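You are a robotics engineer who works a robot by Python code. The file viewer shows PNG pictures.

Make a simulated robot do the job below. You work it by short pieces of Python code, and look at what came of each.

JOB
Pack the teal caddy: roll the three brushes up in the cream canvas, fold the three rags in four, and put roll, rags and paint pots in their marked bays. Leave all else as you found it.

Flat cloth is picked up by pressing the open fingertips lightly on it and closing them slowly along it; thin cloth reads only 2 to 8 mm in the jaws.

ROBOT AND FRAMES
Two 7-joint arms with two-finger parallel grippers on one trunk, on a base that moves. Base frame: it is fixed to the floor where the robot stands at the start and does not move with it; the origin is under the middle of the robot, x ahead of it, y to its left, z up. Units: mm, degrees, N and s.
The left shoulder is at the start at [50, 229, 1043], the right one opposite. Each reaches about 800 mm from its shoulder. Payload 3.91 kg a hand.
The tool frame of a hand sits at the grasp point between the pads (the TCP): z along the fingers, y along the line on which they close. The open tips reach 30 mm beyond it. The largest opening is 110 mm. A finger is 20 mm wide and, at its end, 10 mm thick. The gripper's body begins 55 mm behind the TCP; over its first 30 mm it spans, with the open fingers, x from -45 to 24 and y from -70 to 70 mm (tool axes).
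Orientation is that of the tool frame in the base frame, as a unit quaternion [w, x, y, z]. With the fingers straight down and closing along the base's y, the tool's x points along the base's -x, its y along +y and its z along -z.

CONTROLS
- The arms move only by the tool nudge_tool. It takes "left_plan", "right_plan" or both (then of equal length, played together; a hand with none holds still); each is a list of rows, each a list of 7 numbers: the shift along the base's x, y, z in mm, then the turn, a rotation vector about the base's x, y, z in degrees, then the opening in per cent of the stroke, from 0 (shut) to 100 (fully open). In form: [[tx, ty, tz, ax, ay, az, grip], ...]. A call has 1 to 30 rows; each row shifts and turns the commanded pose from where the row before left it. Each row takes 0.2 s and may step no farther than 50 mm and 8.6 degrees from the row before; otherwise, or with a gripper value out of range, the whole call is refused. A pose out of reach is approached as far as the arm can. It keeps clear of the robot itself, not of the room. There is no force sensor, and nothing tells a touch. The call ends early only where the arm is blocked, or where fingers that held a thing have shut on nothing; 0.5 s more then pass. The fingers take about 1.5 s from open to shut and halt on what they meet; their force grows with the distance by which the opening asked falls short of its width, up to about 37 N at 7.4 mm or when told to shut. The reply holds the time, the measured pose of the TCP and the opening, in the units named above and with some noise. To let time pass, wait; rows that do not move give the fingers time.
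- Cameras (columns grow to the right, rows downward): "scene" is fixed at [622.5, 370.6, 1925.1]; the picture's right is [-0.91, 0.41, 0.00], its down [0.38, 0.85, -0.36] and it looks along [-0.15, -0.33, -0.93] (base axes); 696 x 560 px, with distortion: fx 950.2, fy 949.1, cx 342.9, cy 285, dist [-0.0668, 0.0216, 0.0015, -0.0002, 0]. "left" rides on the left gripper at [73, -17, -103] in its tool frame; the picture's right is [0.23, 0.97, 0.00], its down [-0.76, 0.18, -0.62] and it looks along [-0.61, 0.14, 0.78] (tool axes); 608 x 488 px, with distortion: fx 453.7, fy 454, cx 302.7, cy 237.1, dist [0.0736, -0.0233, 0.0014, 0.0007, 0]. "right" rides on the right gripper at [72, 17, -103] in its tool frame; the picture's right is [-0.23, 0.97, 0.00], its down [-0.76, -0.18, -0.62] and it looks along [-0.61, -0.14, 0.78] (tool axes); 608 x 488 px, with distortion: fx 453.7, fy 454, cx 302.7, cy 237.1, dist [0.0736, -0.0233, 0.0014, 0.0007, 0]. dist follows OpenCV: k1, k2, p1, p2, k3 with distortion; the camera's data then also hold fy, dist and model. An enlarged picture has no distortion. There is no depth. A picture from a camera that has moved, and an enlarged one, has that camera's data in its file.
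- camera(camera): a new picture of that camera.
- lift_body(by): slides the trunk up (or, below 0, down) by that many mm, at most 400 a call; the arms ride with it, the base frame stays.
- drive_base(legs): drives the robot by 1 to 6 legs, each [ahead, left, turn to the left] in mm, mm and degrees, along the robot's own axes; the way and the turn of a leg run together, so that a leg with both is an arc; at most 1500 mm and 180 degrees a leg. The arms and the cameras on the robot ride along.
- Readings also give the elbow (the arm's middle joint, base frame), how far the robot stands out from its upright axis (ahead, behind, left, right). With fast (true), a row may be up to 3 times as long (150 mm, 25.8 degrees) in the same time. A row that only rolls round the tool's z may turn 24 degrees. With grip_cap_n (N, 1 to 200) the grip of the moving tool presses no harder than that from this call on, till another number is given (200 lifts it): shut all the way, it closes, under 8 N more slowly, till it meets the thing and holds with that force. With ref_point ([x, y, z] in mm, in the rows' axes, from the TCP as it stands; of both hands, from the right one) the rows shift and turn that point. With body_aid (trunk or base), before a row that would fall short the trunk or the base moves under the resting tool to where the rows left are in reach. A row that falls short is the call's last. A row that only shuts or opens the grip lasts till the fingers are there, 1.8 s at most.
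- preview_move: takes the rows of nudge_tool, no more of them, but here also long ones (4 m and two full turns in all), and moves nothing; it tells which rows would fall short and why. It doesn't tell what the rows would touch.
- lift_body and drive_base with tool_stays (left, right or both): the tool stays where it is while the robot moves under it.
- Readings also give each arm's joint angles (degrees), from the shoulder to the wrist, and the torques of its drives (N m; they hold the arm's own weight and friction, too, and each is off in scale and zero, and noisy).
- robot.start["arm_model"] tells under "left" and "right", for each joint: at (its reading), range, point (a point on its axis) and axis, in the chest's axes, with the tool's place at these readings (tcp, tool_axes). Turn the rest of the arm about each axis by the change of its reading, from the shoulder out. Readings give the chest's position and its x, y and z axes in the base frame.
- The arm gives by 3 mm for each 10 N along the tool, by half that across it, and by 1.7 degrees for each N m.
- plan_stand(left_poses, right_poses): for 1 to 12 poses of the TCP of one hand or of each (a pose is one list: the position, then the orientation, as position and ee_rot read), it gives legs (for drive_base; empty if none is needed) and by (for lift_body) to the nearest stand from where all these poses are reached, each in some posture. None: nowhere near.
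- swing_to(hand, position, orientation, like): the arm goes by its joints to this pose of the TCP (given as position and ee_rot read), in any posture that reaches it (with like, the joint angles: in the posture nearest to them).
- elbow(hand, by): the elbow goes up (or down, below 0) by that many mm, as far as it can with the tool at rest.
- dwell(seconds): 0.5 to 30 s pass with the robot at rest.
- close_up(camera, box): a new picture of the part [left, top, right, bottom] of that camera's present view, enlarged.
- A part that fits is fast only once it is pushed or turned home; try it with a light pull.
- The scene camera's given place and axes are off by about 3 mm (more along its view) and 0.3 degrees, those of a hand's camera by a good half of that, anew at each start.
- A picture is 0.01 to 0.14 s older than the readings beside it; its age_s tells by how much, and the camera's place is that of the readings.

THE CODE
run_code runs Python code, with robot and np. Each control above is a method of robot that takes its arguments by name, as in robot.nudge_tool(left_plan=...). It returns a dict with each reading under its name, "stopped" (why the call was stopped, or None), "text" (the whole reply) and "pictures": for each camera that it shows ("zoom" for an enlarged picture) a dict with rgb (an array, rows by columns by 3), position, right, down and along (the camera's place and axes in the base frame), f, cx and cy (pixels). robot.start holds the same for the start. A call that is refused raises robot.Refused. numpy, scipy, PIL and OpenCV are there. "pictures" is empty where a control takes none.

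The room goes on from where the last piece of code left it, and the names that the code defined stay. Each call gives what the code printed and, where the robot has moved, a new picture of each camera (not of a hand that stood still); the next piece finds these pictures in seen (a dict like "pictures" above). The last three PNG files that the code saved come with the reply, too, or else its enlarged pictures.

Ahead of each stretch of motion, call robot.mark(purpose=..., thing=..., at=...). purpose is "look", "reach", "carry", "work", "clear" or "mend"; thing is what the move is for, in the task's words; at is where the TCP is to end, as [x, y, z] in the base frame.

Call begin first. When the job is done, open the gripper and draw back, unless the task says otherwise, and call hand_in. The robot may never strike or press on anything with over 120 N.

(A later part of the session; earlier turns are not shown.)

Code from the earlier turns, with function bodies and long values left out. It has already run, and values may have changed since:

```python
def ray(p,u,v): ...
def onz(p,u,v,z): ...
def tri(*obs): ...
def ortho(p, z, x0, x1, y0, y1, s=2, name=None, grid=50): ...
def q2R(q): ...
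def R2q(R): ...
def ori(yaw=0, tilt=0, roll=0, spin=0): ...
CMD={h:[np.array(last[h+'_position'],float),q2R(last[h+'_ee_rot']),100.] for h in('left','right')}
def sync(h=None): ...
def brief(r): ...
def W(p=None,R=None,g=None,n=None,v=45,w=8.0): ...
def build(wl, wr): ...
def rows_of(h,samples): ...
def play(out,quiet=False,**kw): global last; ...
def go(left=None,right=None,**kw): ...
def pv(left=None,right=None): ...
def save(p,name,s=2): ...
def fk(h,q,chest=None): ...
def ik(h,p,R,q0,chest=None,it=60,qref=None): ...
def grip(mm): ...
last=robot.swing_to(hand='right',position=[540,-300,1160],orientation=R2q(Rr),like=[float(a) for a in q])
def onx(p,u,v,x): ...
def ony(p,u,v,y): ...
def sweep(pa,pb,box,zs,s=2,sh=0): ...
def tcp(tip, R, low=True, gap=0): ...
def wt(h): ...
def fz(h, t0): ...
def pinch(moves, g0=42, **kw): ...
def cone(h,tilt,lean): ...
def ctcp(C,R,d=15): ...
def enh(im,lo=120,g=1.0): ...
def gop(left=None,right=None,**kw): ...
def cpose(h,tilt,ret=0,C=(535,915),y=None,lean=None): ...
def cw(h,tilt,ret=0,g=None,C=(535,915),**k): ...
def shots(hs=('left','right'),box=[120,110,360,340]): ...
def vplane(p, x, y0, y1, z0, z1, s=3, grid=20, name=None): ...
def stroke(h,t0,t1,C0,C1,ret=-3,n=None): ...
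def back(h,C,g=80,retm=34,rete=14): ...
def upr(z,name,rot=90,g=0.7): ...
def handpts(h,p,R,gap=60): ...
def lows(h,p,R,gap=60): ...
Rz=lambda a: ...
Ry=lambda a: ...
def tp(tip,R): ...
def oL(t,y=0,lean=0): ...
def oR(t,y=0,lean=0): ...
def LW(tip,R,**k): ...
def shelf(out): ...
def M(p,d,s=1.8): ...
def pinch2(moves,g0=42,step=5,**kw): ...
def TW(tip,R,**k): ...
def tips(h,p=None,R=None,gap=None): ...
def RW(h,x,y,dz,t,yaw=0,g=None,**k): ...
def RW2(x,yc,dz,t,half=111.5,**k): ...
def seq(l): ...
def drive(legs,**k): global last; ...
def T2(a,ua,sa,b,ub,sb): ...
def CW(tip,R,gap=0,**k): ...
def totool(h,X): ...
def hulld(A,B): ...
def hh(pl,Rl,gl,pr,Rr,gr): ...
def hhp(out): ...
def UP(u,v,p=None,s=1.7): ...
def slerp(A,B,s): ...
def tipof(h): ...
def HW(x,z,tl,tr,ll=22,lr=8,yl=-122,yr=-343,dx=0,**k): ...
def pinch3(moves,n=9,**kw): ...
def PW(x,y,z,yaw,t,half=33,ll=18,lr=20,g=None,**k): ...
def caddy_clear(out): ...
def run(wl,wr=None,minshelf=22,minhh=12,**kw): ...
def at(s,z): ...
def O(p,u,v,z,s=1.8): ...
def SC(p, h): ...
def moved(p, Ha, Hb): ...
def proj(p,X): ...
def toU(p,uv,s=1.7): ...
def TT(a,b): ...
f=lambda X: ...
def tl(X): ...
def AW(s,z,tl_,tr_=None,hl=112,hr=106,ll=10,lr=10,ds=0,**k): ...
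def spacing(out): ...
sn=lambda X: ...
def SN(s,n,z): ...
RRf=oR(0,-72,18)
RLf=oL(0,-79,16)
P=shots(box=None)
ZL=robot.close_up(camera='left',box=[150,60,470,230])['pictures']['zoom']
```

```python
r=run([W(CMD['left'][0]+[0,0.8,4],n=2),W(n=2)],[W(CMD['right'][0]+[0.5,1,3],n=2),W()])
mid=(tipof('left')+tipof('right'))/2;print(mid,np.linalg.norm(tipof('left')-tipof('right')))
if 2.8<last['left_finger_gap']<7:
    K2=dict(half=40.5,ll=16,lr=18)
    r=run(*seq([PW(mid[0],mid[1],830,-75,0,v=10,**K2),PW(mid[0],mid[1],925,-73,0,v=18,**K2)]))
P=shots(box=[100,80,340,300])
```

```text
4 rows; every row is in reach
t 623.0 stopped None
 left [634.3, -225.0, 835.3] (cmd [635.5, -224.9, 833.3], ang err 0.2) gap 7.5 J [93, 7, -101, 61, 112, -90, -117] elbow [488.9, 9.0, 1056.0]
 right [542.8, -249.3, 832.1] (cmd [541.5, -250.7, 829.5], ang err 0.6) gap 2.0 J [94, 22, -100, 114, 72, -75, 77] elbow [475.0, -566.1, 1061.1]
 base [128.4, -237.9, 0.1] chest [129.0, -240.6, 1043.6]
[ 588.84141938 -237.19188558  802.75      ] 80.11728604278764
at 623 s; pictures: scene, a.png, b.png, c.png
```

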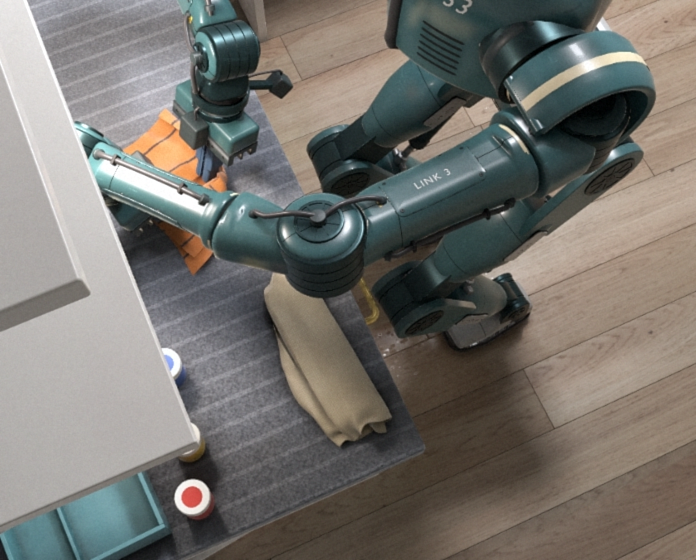

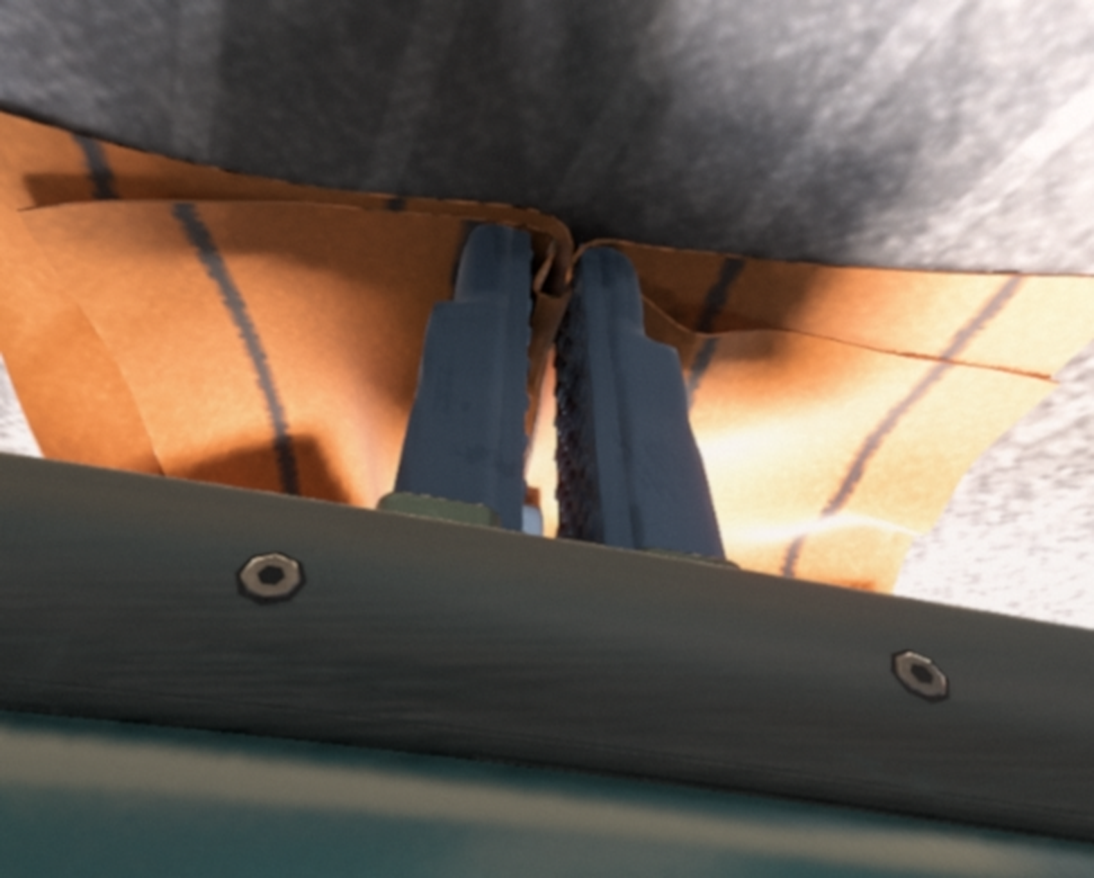

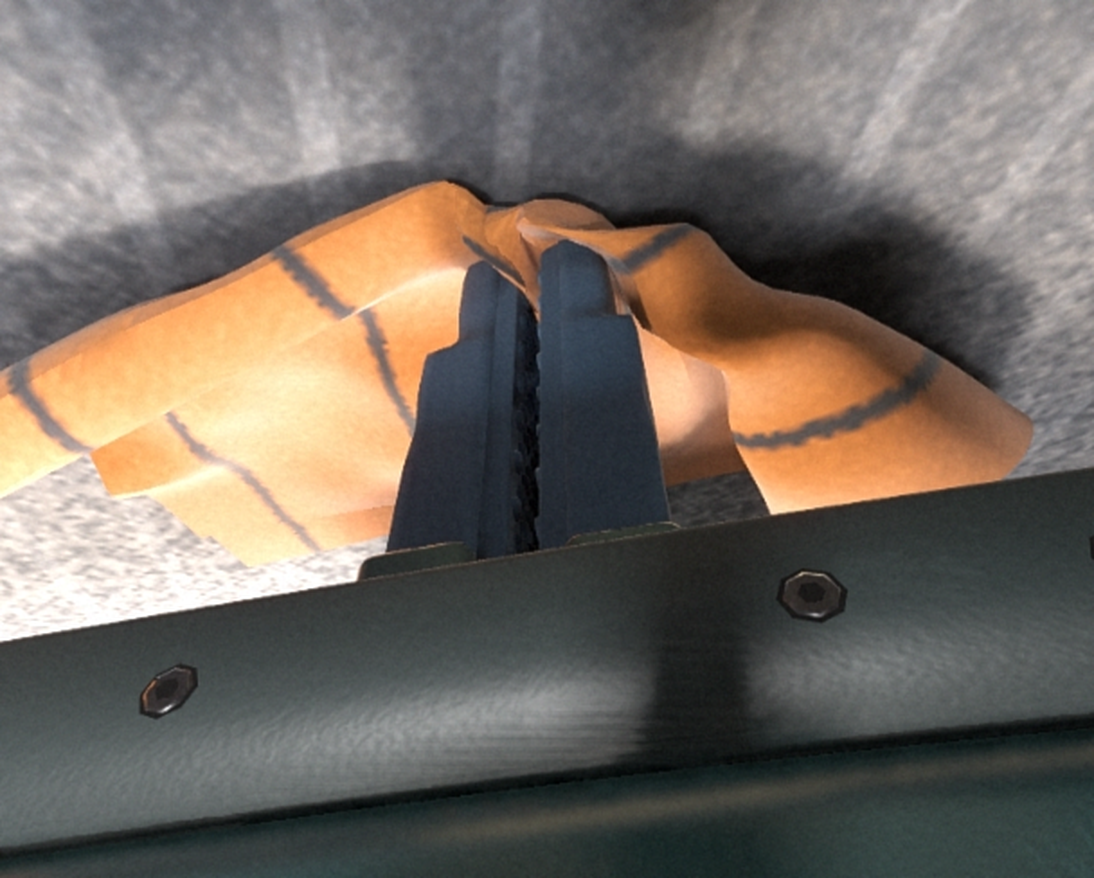

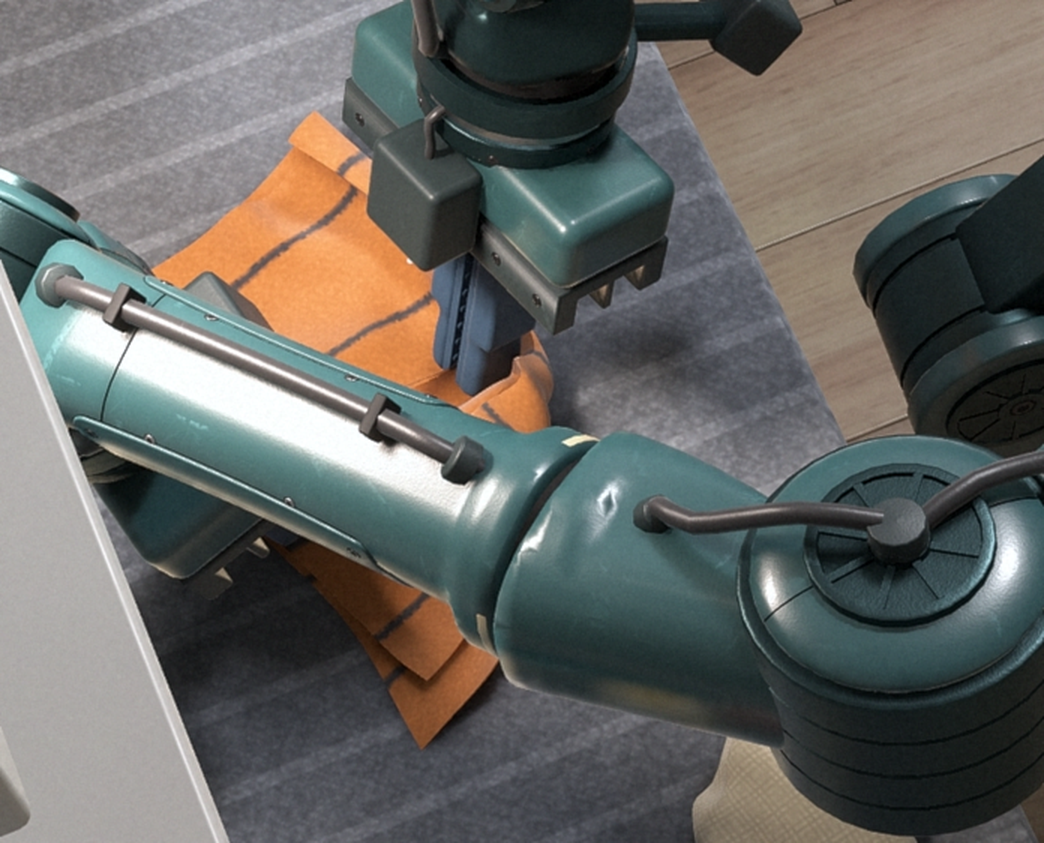

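```python
K2=dict(half=40.5,ll=16,lr=18)
robot.mark(purpose='work',thing='orange rag (second fold)',at=[589,-237,955])
r=run(*seq([PW(mid[0],mid[1],830,-75,0,v=10,**K2),PW(mid[0],mid[1],925,-73,0,v=16,**K2)]))
P=shots(box=[100,80,340,300])
```

```text
9 rows; every row is in reach
t 625.4 stopped None
 left [634.2, -224.0, 955.1] (cmd [635.5, -222.9, 955.3], ang err 0.2) gap 7.1 J [103, 8, -95, 59, 118, -100, -110] elbow [481.0, 11.0, 1112.2]
 right [542.4, -251.3, 952.1] (cmd [541.2, -251.7, 952.0], ang err 0.3) gap 2.0 J [106, 22, -89, 111, 89, -86, 73] elbow [463.0, -568.9, 1120.9]
 base [128.3, -237.9, 0.1] chest [129.7, -240.7, 1042.1]
at 626 s; pictures: scene, right, left, a.png, b.png, c.png
```

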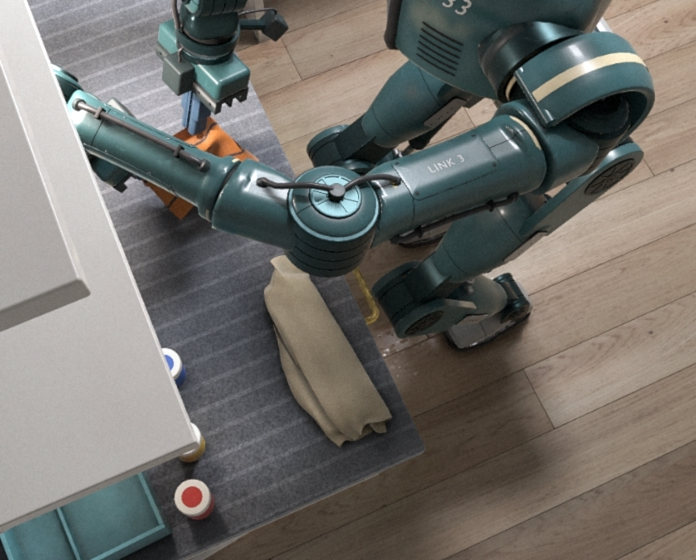

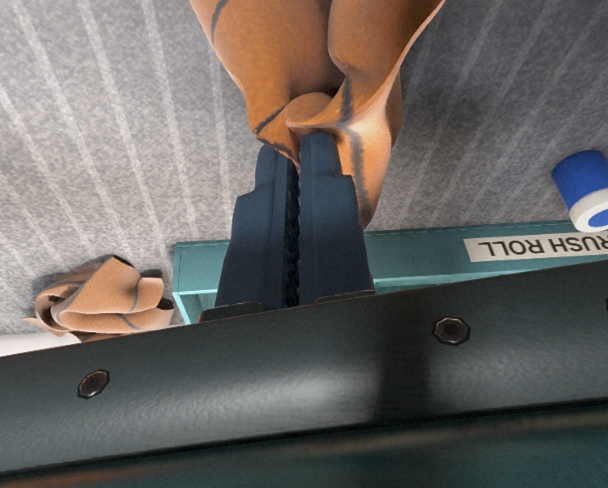

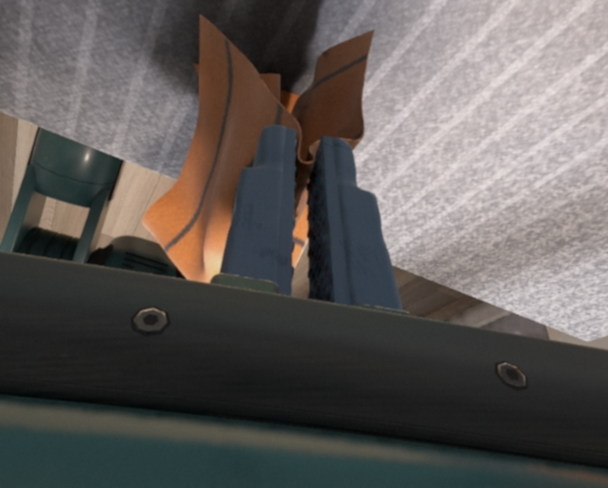

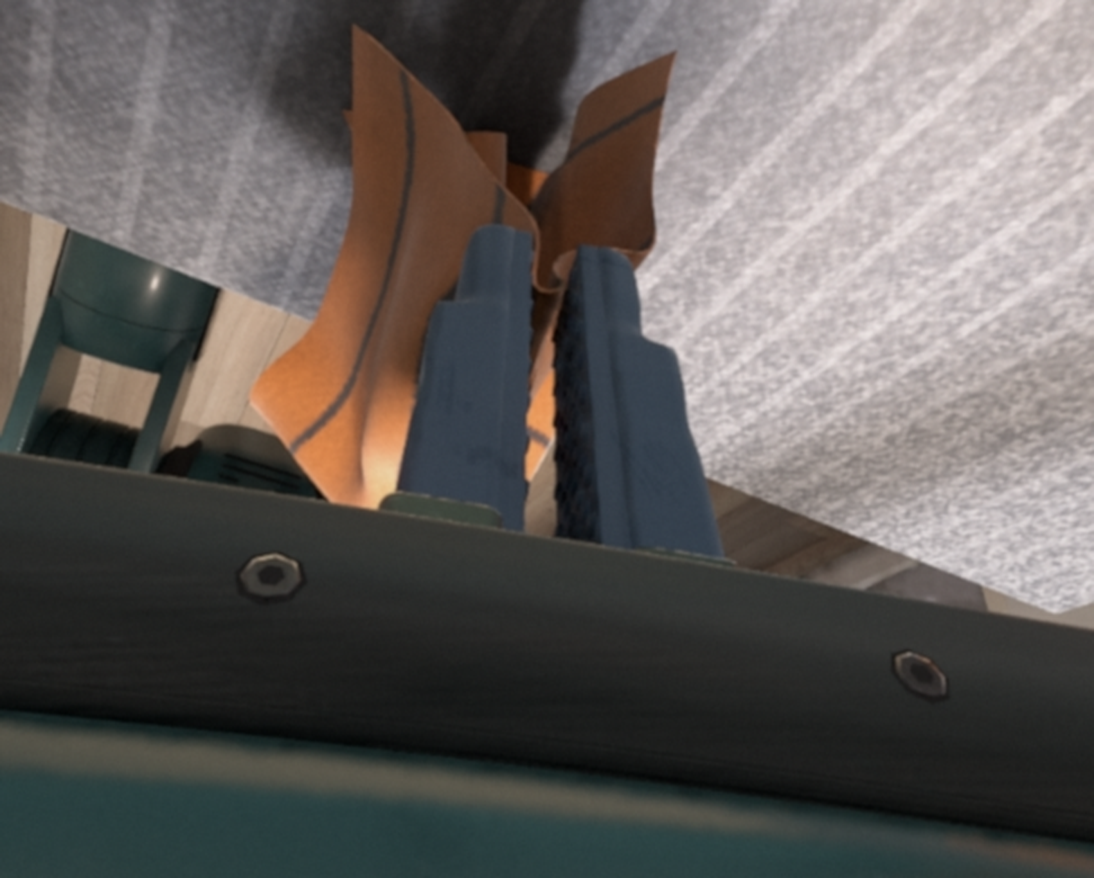

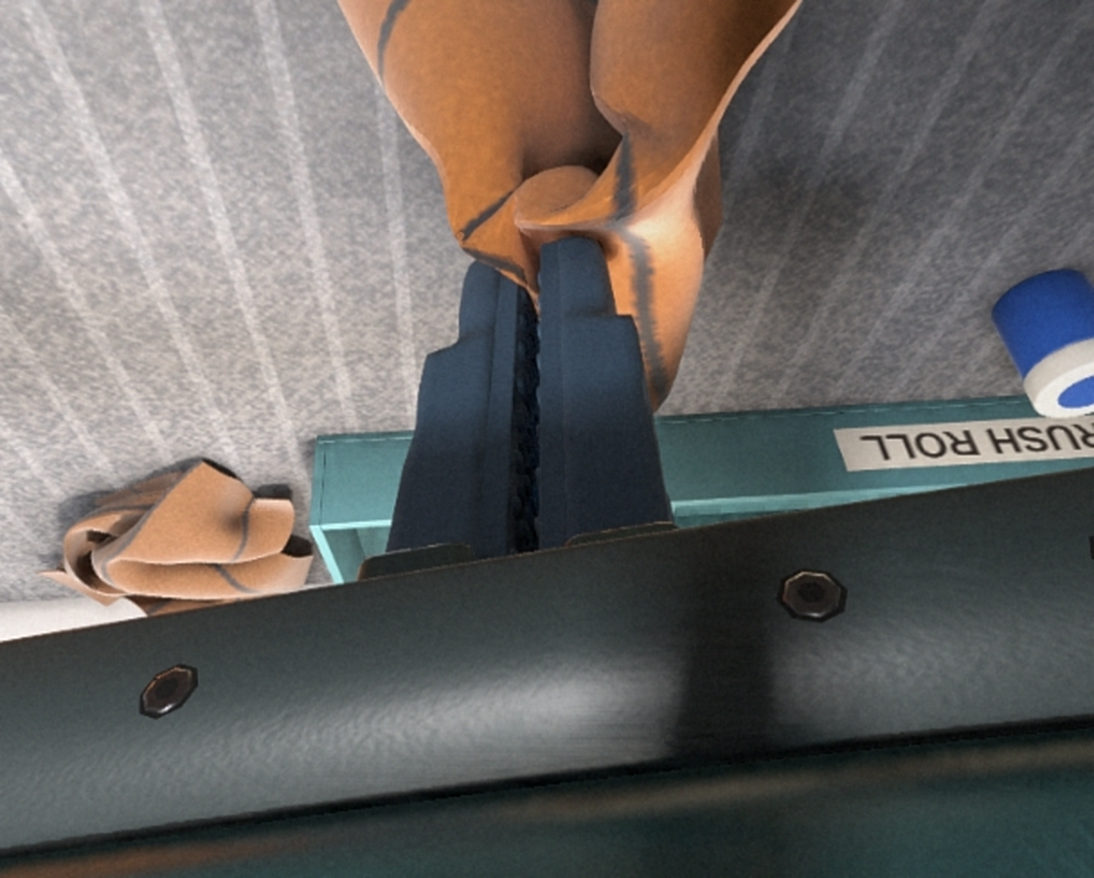

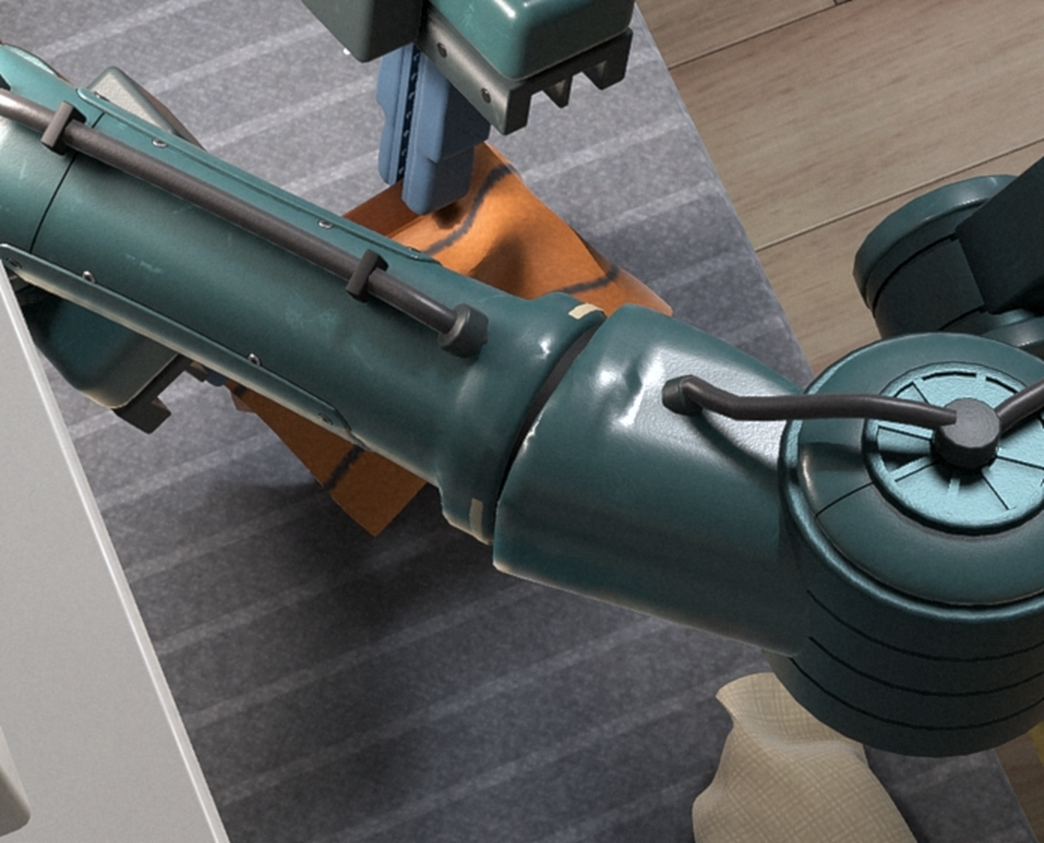

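```python
ZL=robot.close_up(camera='left',box=[130,0,410,240])['pictures']['zoom'];upr(ZL,'a.png',180,0.6)
ZL2=robot.close_up(camera='left',box=[230,50,380,190])['pictures']['zoom'];upr(ZL2,'b.png',180,0.5)
ZR=robot.close_up(camera='right',box=[170,0,470,240])['pictures']['zoom'];upr(ZR,'c.png',180,0.7)
```

```text
at 627 s; pictures: a.png, b.png, c.png
```

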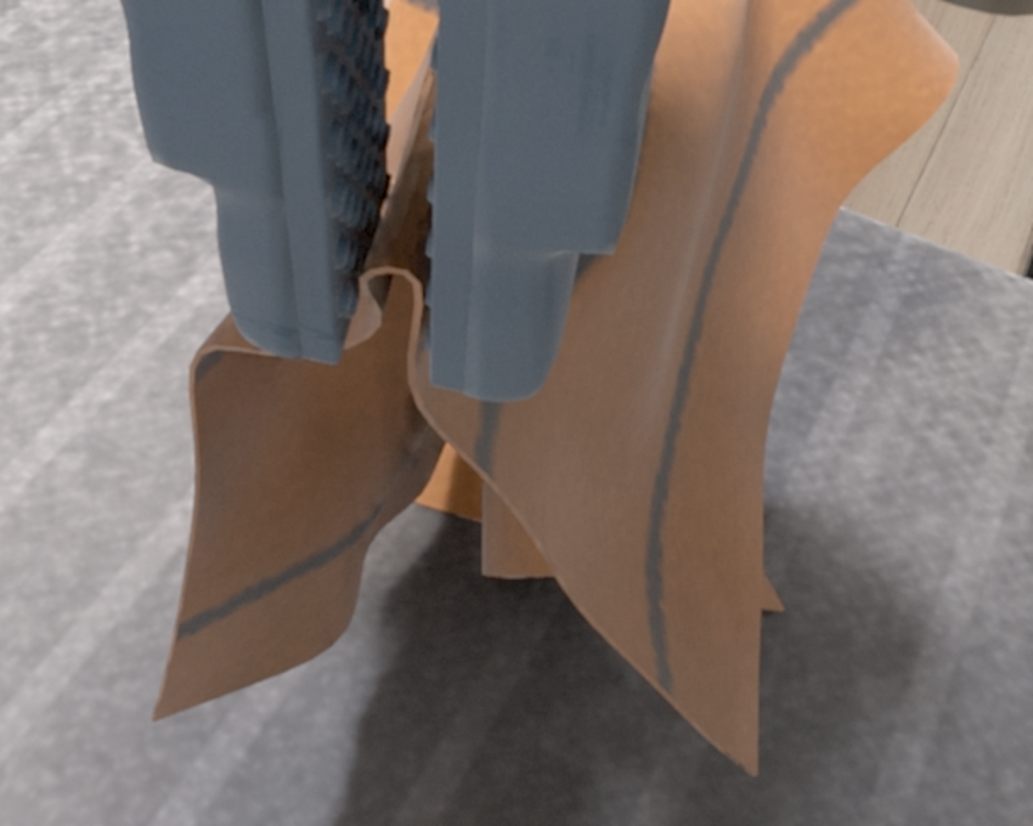

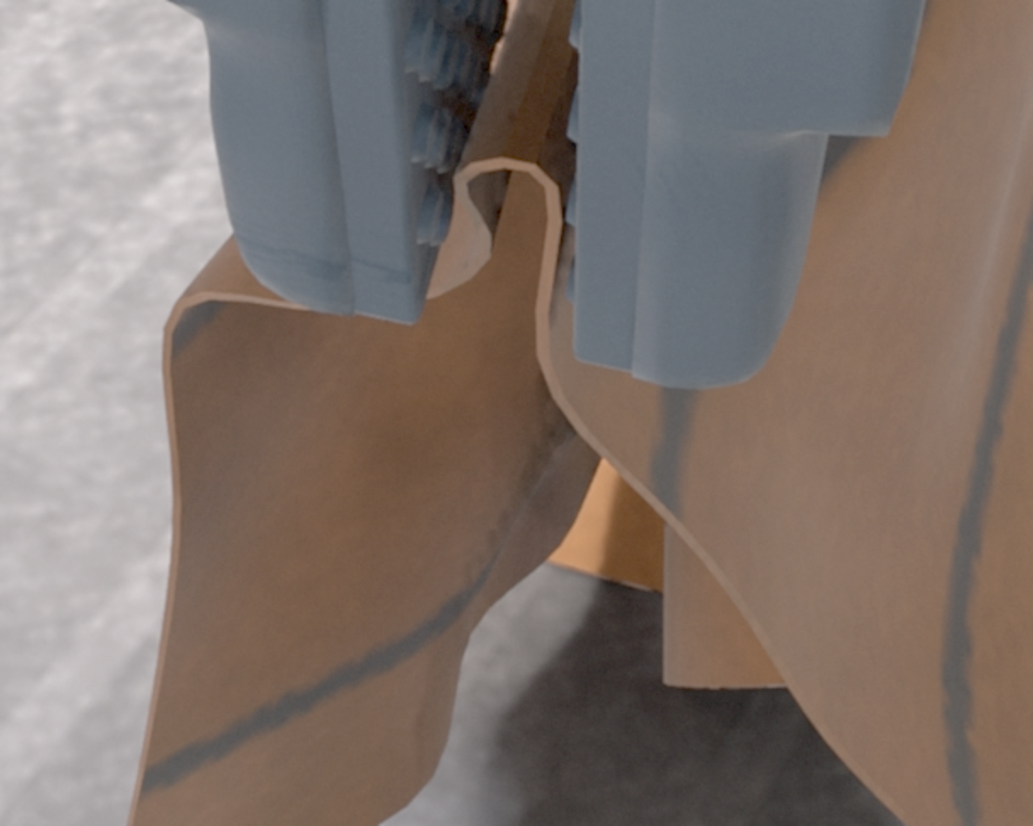

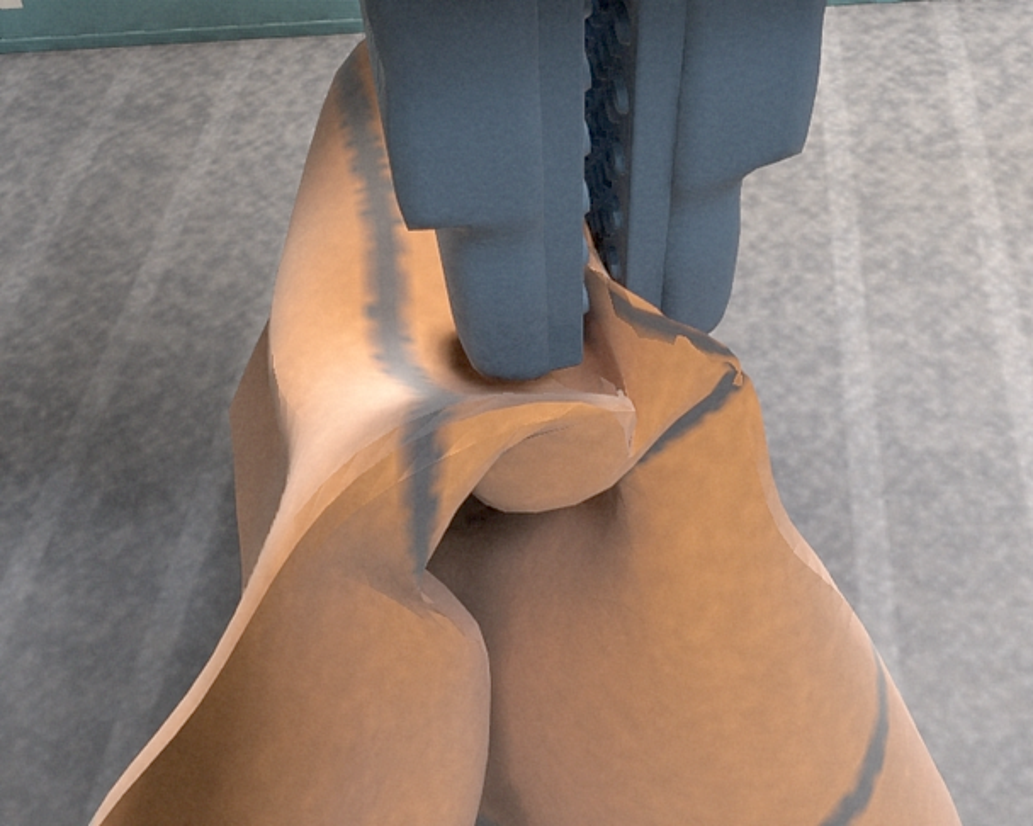

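```python
am=robot.start['arm_model'];print(am['left'].keys() if isinstance(am['left'],dict) else type(am['left']))
try: print([j['range'] for j in am['left']['joints']],[j['range'] for j in am['right']['joints']])
except Exception as e: print(str(am['left'])[:1500])
for yaw,lean in[(-100,-50),(-120,-55),(-140,-55),(-160,-55)]:
    out=build([TW((610,-210,1000),oL(0,-85,-15),v=25),TW((580,-190,1080),oL(0,yaw,lean),v=25)],None)
    print(yaw,lean);shelf(out);pv(out)
```

```text
dict_keys(['at', 'range', 'point', 'axis', 'slides', 'tcp', 'tool_axes'])
{'at': [108.09, 38.93, -90.95, 100.14, 105.87, -98.06, 61.81], 'range': [[-66.0, 170.0], [-23.0, 147.0], [-147.0, 147.0], [2.0, 144.0], [-164.0, 164.0], [-115.0, 115.0], [-172.0, 172.0]], 'point': [[50.0, 164.6, 0.0], [50.0, 229.0, 0.0], [118.8, 287.4, 22.5], [291.3, 408.3, 78.5], [352.4, 333.8, 96.7], [446.8, 155.0, 124.0], [446.6, 155.3, 69.0]], 'axis': [[0.0, -1.0, 0.0], [-0.3105, 0.0, 0.9506], [-0.7394, -0.6284, -0.2415], [0.3005, 0.0129, -0.9537], [-0.4628, 0.8763, -0.134], [-0.8843, -0.4668, 0.0016], [0.0043, -0.0047, 1.0]], 'slides': [False, False, False, False, False, False, False], 'tcp': [446.0, 155.9, -65.9], 'tool_axes': [[-1.0, 0.0063, 0.0044], [0.0064, 1.0, 0.0047], [-0.0043, 0.0047, -1.0]]}
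-100 -50
left shelf clearance 6
10 rows; left hand would fall short: row 7, 8, 9, 10 (row 7: the arm would meet the other arm; short by 8.0 mm and 3.0 degrees; another posture of the arm reaches the last pose; with body_aid the robot looks for a place from which the rows are in reach)
-120 -55
left shelf clearance 6
12 rows; every row is in reach
-140 -55
left shelf clearance 6
14 rows; every row is in reach
-160 -55
left shelf clearance 6
16 rows; left hand would fall short: row 16 (row 16: joint 7 at its end (1 is at the shoulder); short by 7.0 mm and 7.0 degrees; another posture of the arm reaches the last pose; with body_aid the robot looks for a place from which the rows are in reach)
at 627 s; pictures: scene
```

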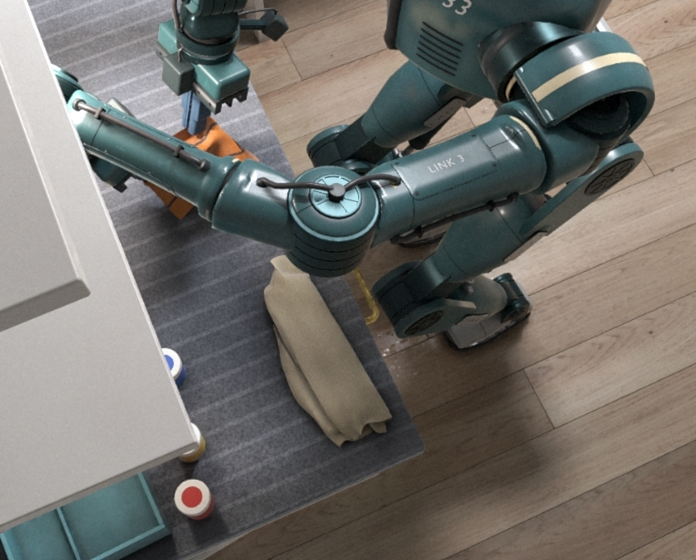

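```python
robot.mark(purpose='mend',thing='orange rag (hang it again)',at=[525,-145,1092])
wl=[W(),TW((622,-222,935),oL(0,-80,2),v=25),TW((590,-200,990),oL(0,-105,-30),v=25),TW((540,-165,1075),oL(0,-140,-55),v=25)]
wr=[W(g=grip(26),n=2),TW((535,-300,965),oR(0,-55,22),v=30,w=8),TW((550,-370,985),oR(0,-25,40),g=grip(44),v=35),TW((575,-385,965),oR(0,5,58),v=35)]
out=build(wl,wr);shelf(out);hhp(out)
r=run(out)
if r: P=shots(box=[60,40,340,300])
```

```text
left shelf clearance 26
right shelf clearance 100
hand-hand (41, 'body', 'body', 0)
17 rows; every row is in reach
t 630.8 stopped None
 left [522.9, -146.3, 1092.5] (cmd [524.2, -146.2, 1092.2], ang err 0.2) gap 6.5 J [115, 60, -81, 130, 95, -55, -150] elbow [333.1, 247.2, 1118.1]
 right [578.6, -409.6, 980.1] (cmd [577.2, -410.3, 980.9], ang err 0.4) gap 43.9 J [78, 60, -68, 99, 136, -72, -61] elbow [346.9, -729.9, 1015.0]
 base [128.3, -237.9, 0.1] chest [129.5, -240.8, 1041.3]
at 632 s; pictures: scene, right, left, a.png, b.png, c.png
```

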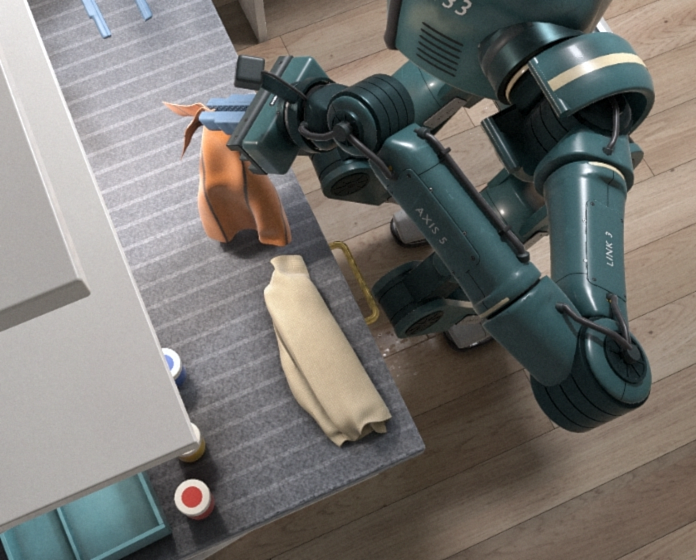

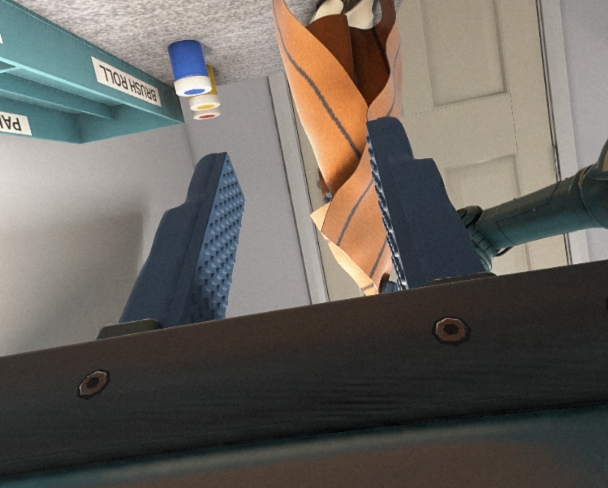

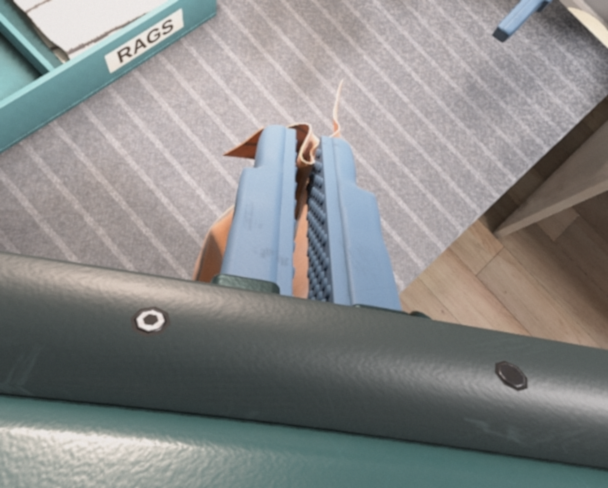

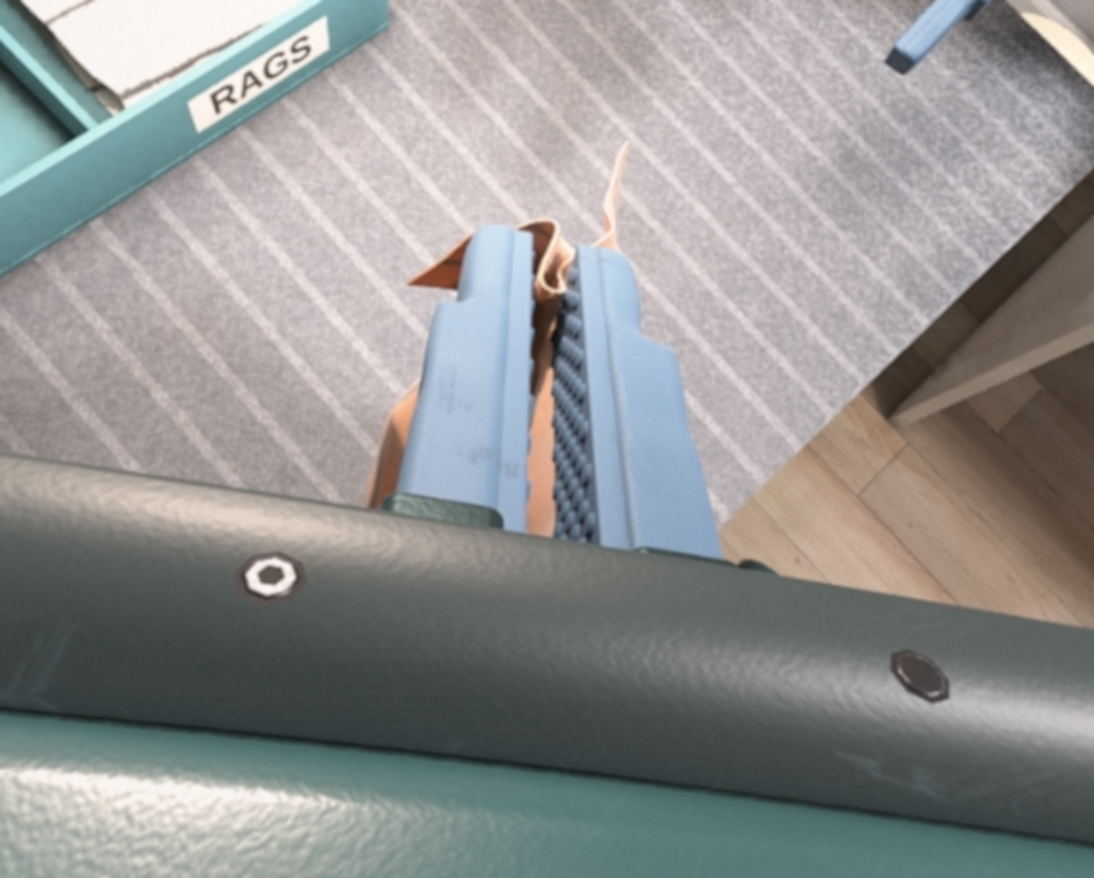

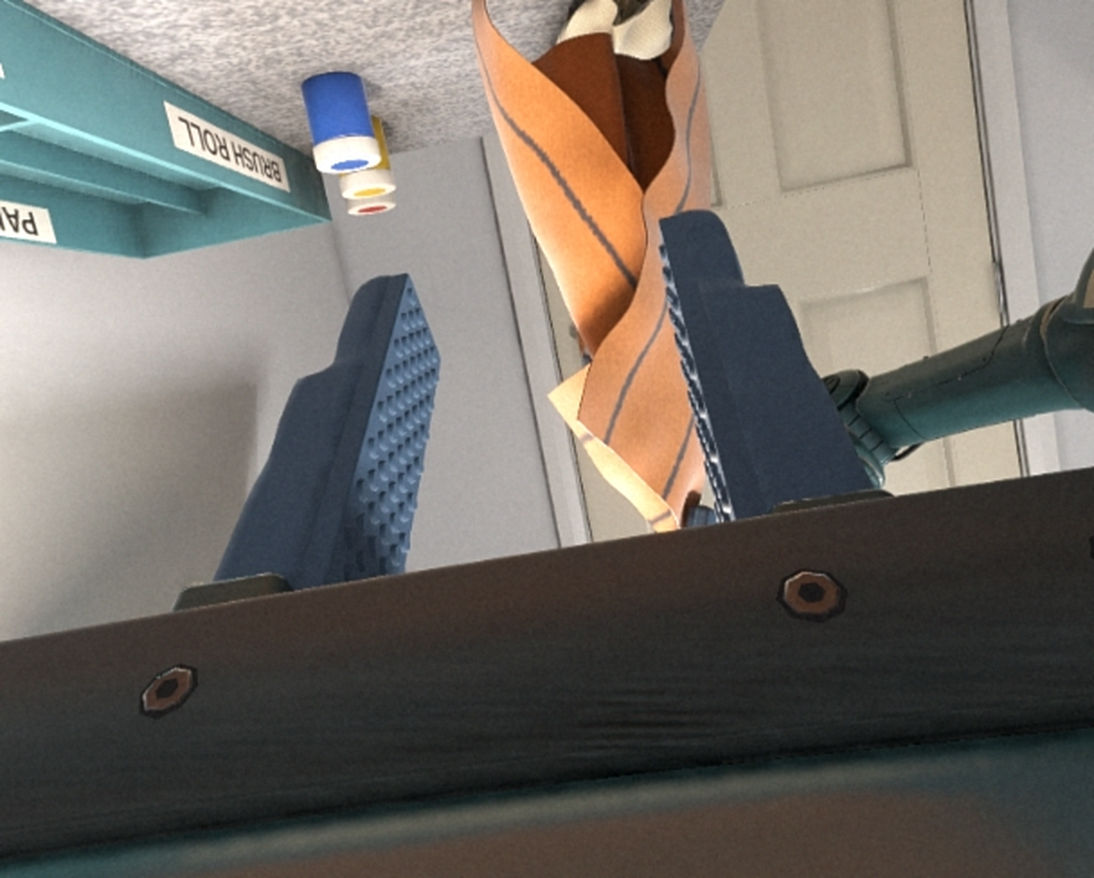

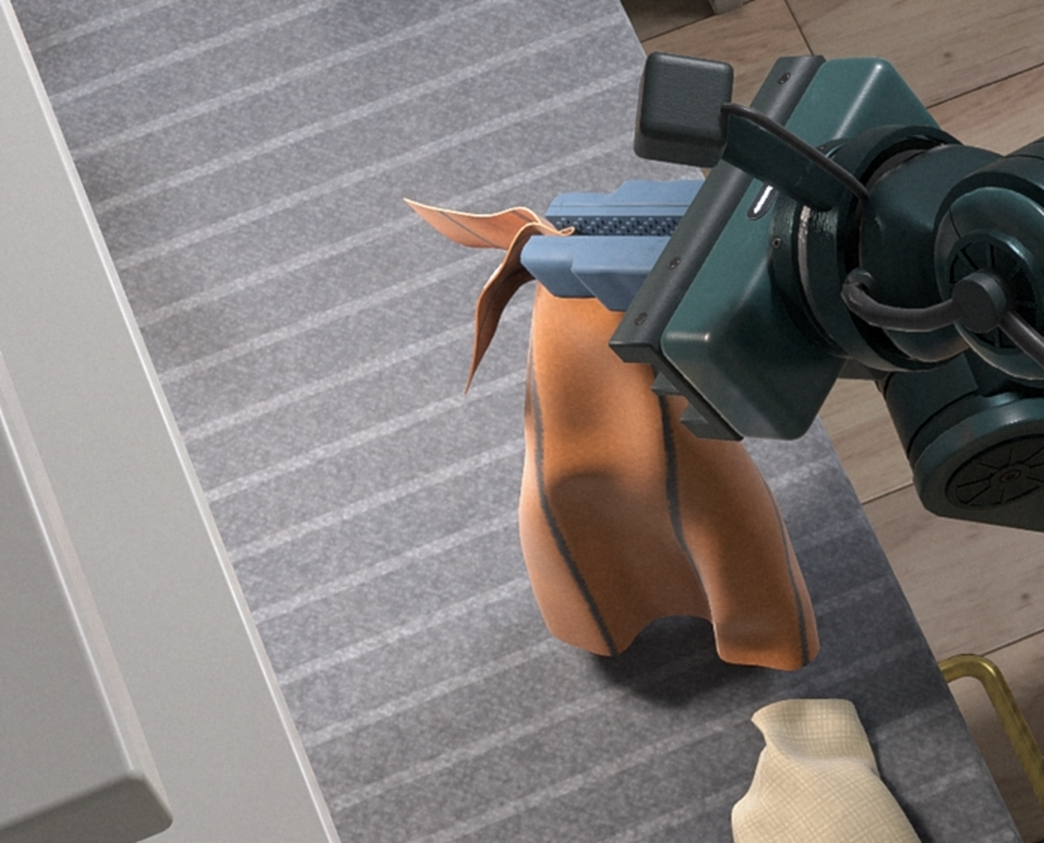

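```python
ZR=robot.close_up(camera='right',box=[270,130,420,310])['pictures']['zoom'];upr(ZR,'a.png',180,0.9)
ZS=robot.close_up(camera='scene',box=[150,85,240,175])['pictures']['zoom'];save(ZS,'b.png',1.5)
S=SC(P['z'],'right')
print('B',T2(S,(403,199),1.5,P['right'],(578,420),1.8),'A',T2(S,(467,393),1.5,P['right'],(548,396),1.8))
```

```text
B (array([ 575.2, -248.4, 1003.2]), [0.5, 0.5]) A (array([ 584.2, -170.2,  998.1]), [2.3, 2.3])
at 633 s; pictures: a.png, b.png
```

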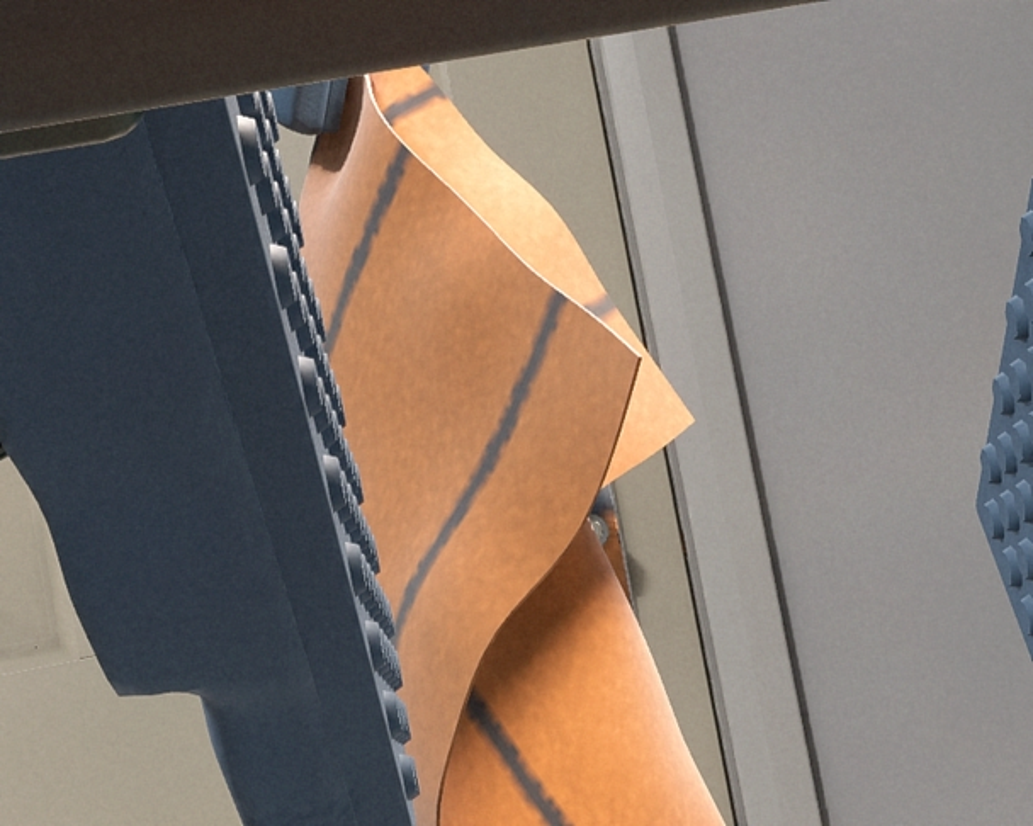

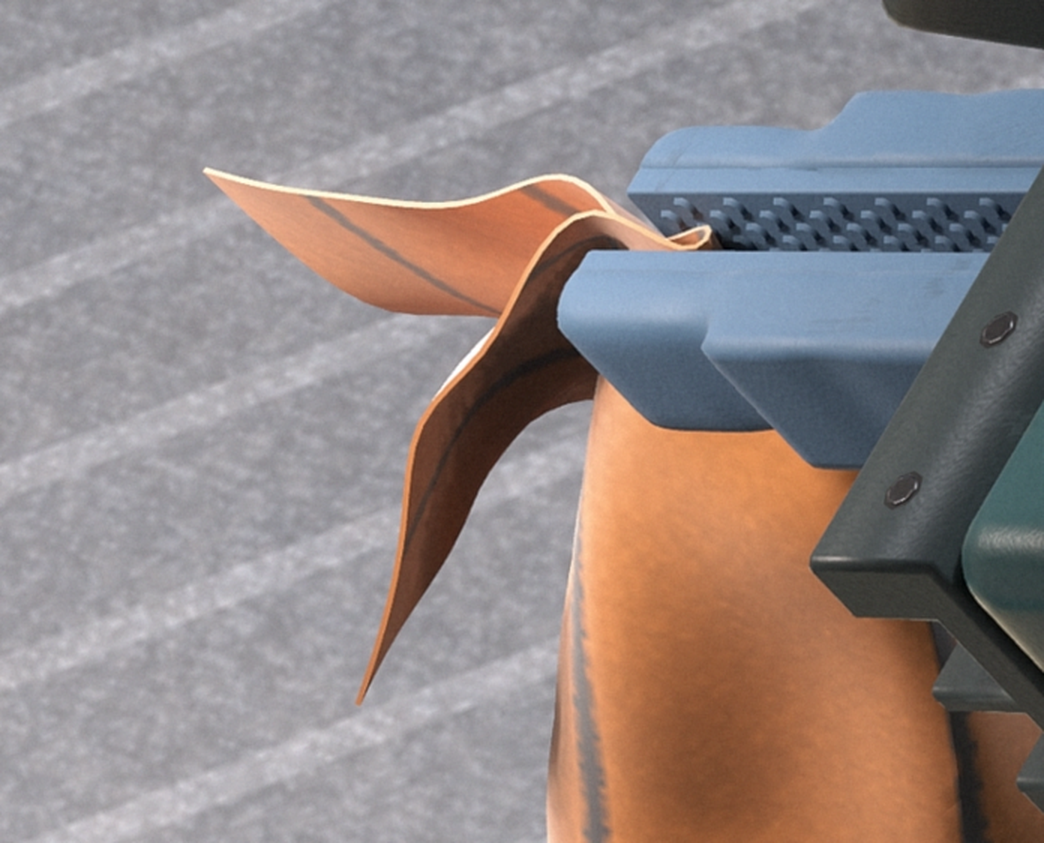

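```python
S=SC(ZS,'right')
def TR(a,b): return tri((ZR,*UP(*a,ZR)),(S,b[0]/1.5,b[1]/1.5))
Bp=TR((640,357),(205,170))[0];top=TR((561,293),(313,196));print(Bp,top)
e0=[(205,170),(260,222),(330,278),(385,308),(495,316)]
for q in[(622,420),(603,485),(570,545)]:
    best=min((TR(q,np.array(a)*(1-s)+np.array(b)*s) for a,b in zip(e0,e0[1:]) for s in np.arange(0,1,.05)),key=lambda t:t[1][0]);print(q,best)
    if q==(603,485): side=best[0]
es=(side-Bp)/np.linalg.norm(side-Bp);et=(top[0]-Bp)/np.linalg.norm(top[0]-Bp);print(es,et,es@et,np.cross(es,et))
```

```text
[ 577.5 -246.5 1002. ] (array([ 567.8, -229.2, 1015.1]), [0.5, 0.5])
(622, 420) (array([ 572.7, -238.6,  994.4]), [0.1, 0.1])
(603, 485) (array([ 568.3, -235.7,  985.9]), [0.0, 0.0])
(570, 545) (array([ 561.9, -233.3,  978.5]), [0.1, 0.1])
[-0.42872393  0.50328461 -0.75026688] [-0.40808568  0.72782291  0.55112602] 0.12776657080390427 [ 0.82343467  0.54245408 -0.10665186]
at 633 s; pictures: none, as the robot has not moved
```

```python
RC=oR(0,31,51);a=RC.apply([0,0,1]);Tg=Bp+23*es+9*et
robot.mark(purpose='reach',thing='orange rag (corner)',at=list((Tg-30*a).round()))
out=build(None,[TW(Tg-65*a+[0,-5,-18],RC,g=grip(34),v=28),TW(Tg-32*a,RC,v=18),TW(Tg,RC,v=11)]);shelf(out);hhp(out)
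r=run(out)
if r:
    ZR=robot.close_up(camera='right',box=[190,60,440,300])['pictures']['zoom'];upr(ZR,'a.png',180,0.9)
    ZL=robot.close_up(camera='left',box=[230,0,470,200])['pictures']['zoom'];save(ZL,'b.png',1.6)
```

```text
right shelf clearance 17
hand-hand (95, 'fing', 'fing', 9)
NOT RUN: shelf right 17 [ 602. -297. 1031.]
at 633 s; pictures: none, as the robot has not moved
```

```python
RC=oR(0,30,57);a=RC.apply([0,0,1]);Tg=Bp+23*es+8*et
out=build(None,[TW(Tg-65*a+[0,-5,-25],RC,g=grip(34),v=28),TW(Tg-32*a+[0,0,-5],RC,v=18),TW(Tg,RC,v=11)]);shelf(out);hhp(out)
r=run(out)
if r:
    ZR=robot.close_up(camera='right',box=[190,60,440,300])['pictures']['zoom'];upr(ZR,'a.png',180,0.9)
    ZL=robot.close_up(camera='left',box=[230,0,470,200])['pictures']['zoom'];save(ZL,'b.png',1.6)
```

```text
right shelf clearance 47
hand-hand (96, 'fing', 'fing', 9)
10 rows; every row is in reach
t 635.6 stopped None
 left [523.4, -146.3, 1092.3] (cmd [524.2, -146.2, 1092.2], ang err 0.2) gap 6.5 J [115, 60, -81, 130, 95, -55, -150] elbow [333.1, 247.2, 1118.1]
 right [577.8, -250.9, 1004.3] (cmd [577.0, -250.9, 1005.5], ang err 0.3) gap 33.7 J [85, 28, -70, 81, 135, -83, -64] elbow [461.0, -600.1, 1025.1]
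 base [128.3, -237.9, 0.1] chest [129.5, -240.7, 1041.7]
at 636 s; pictures: scene, right, a.png, b.png
```

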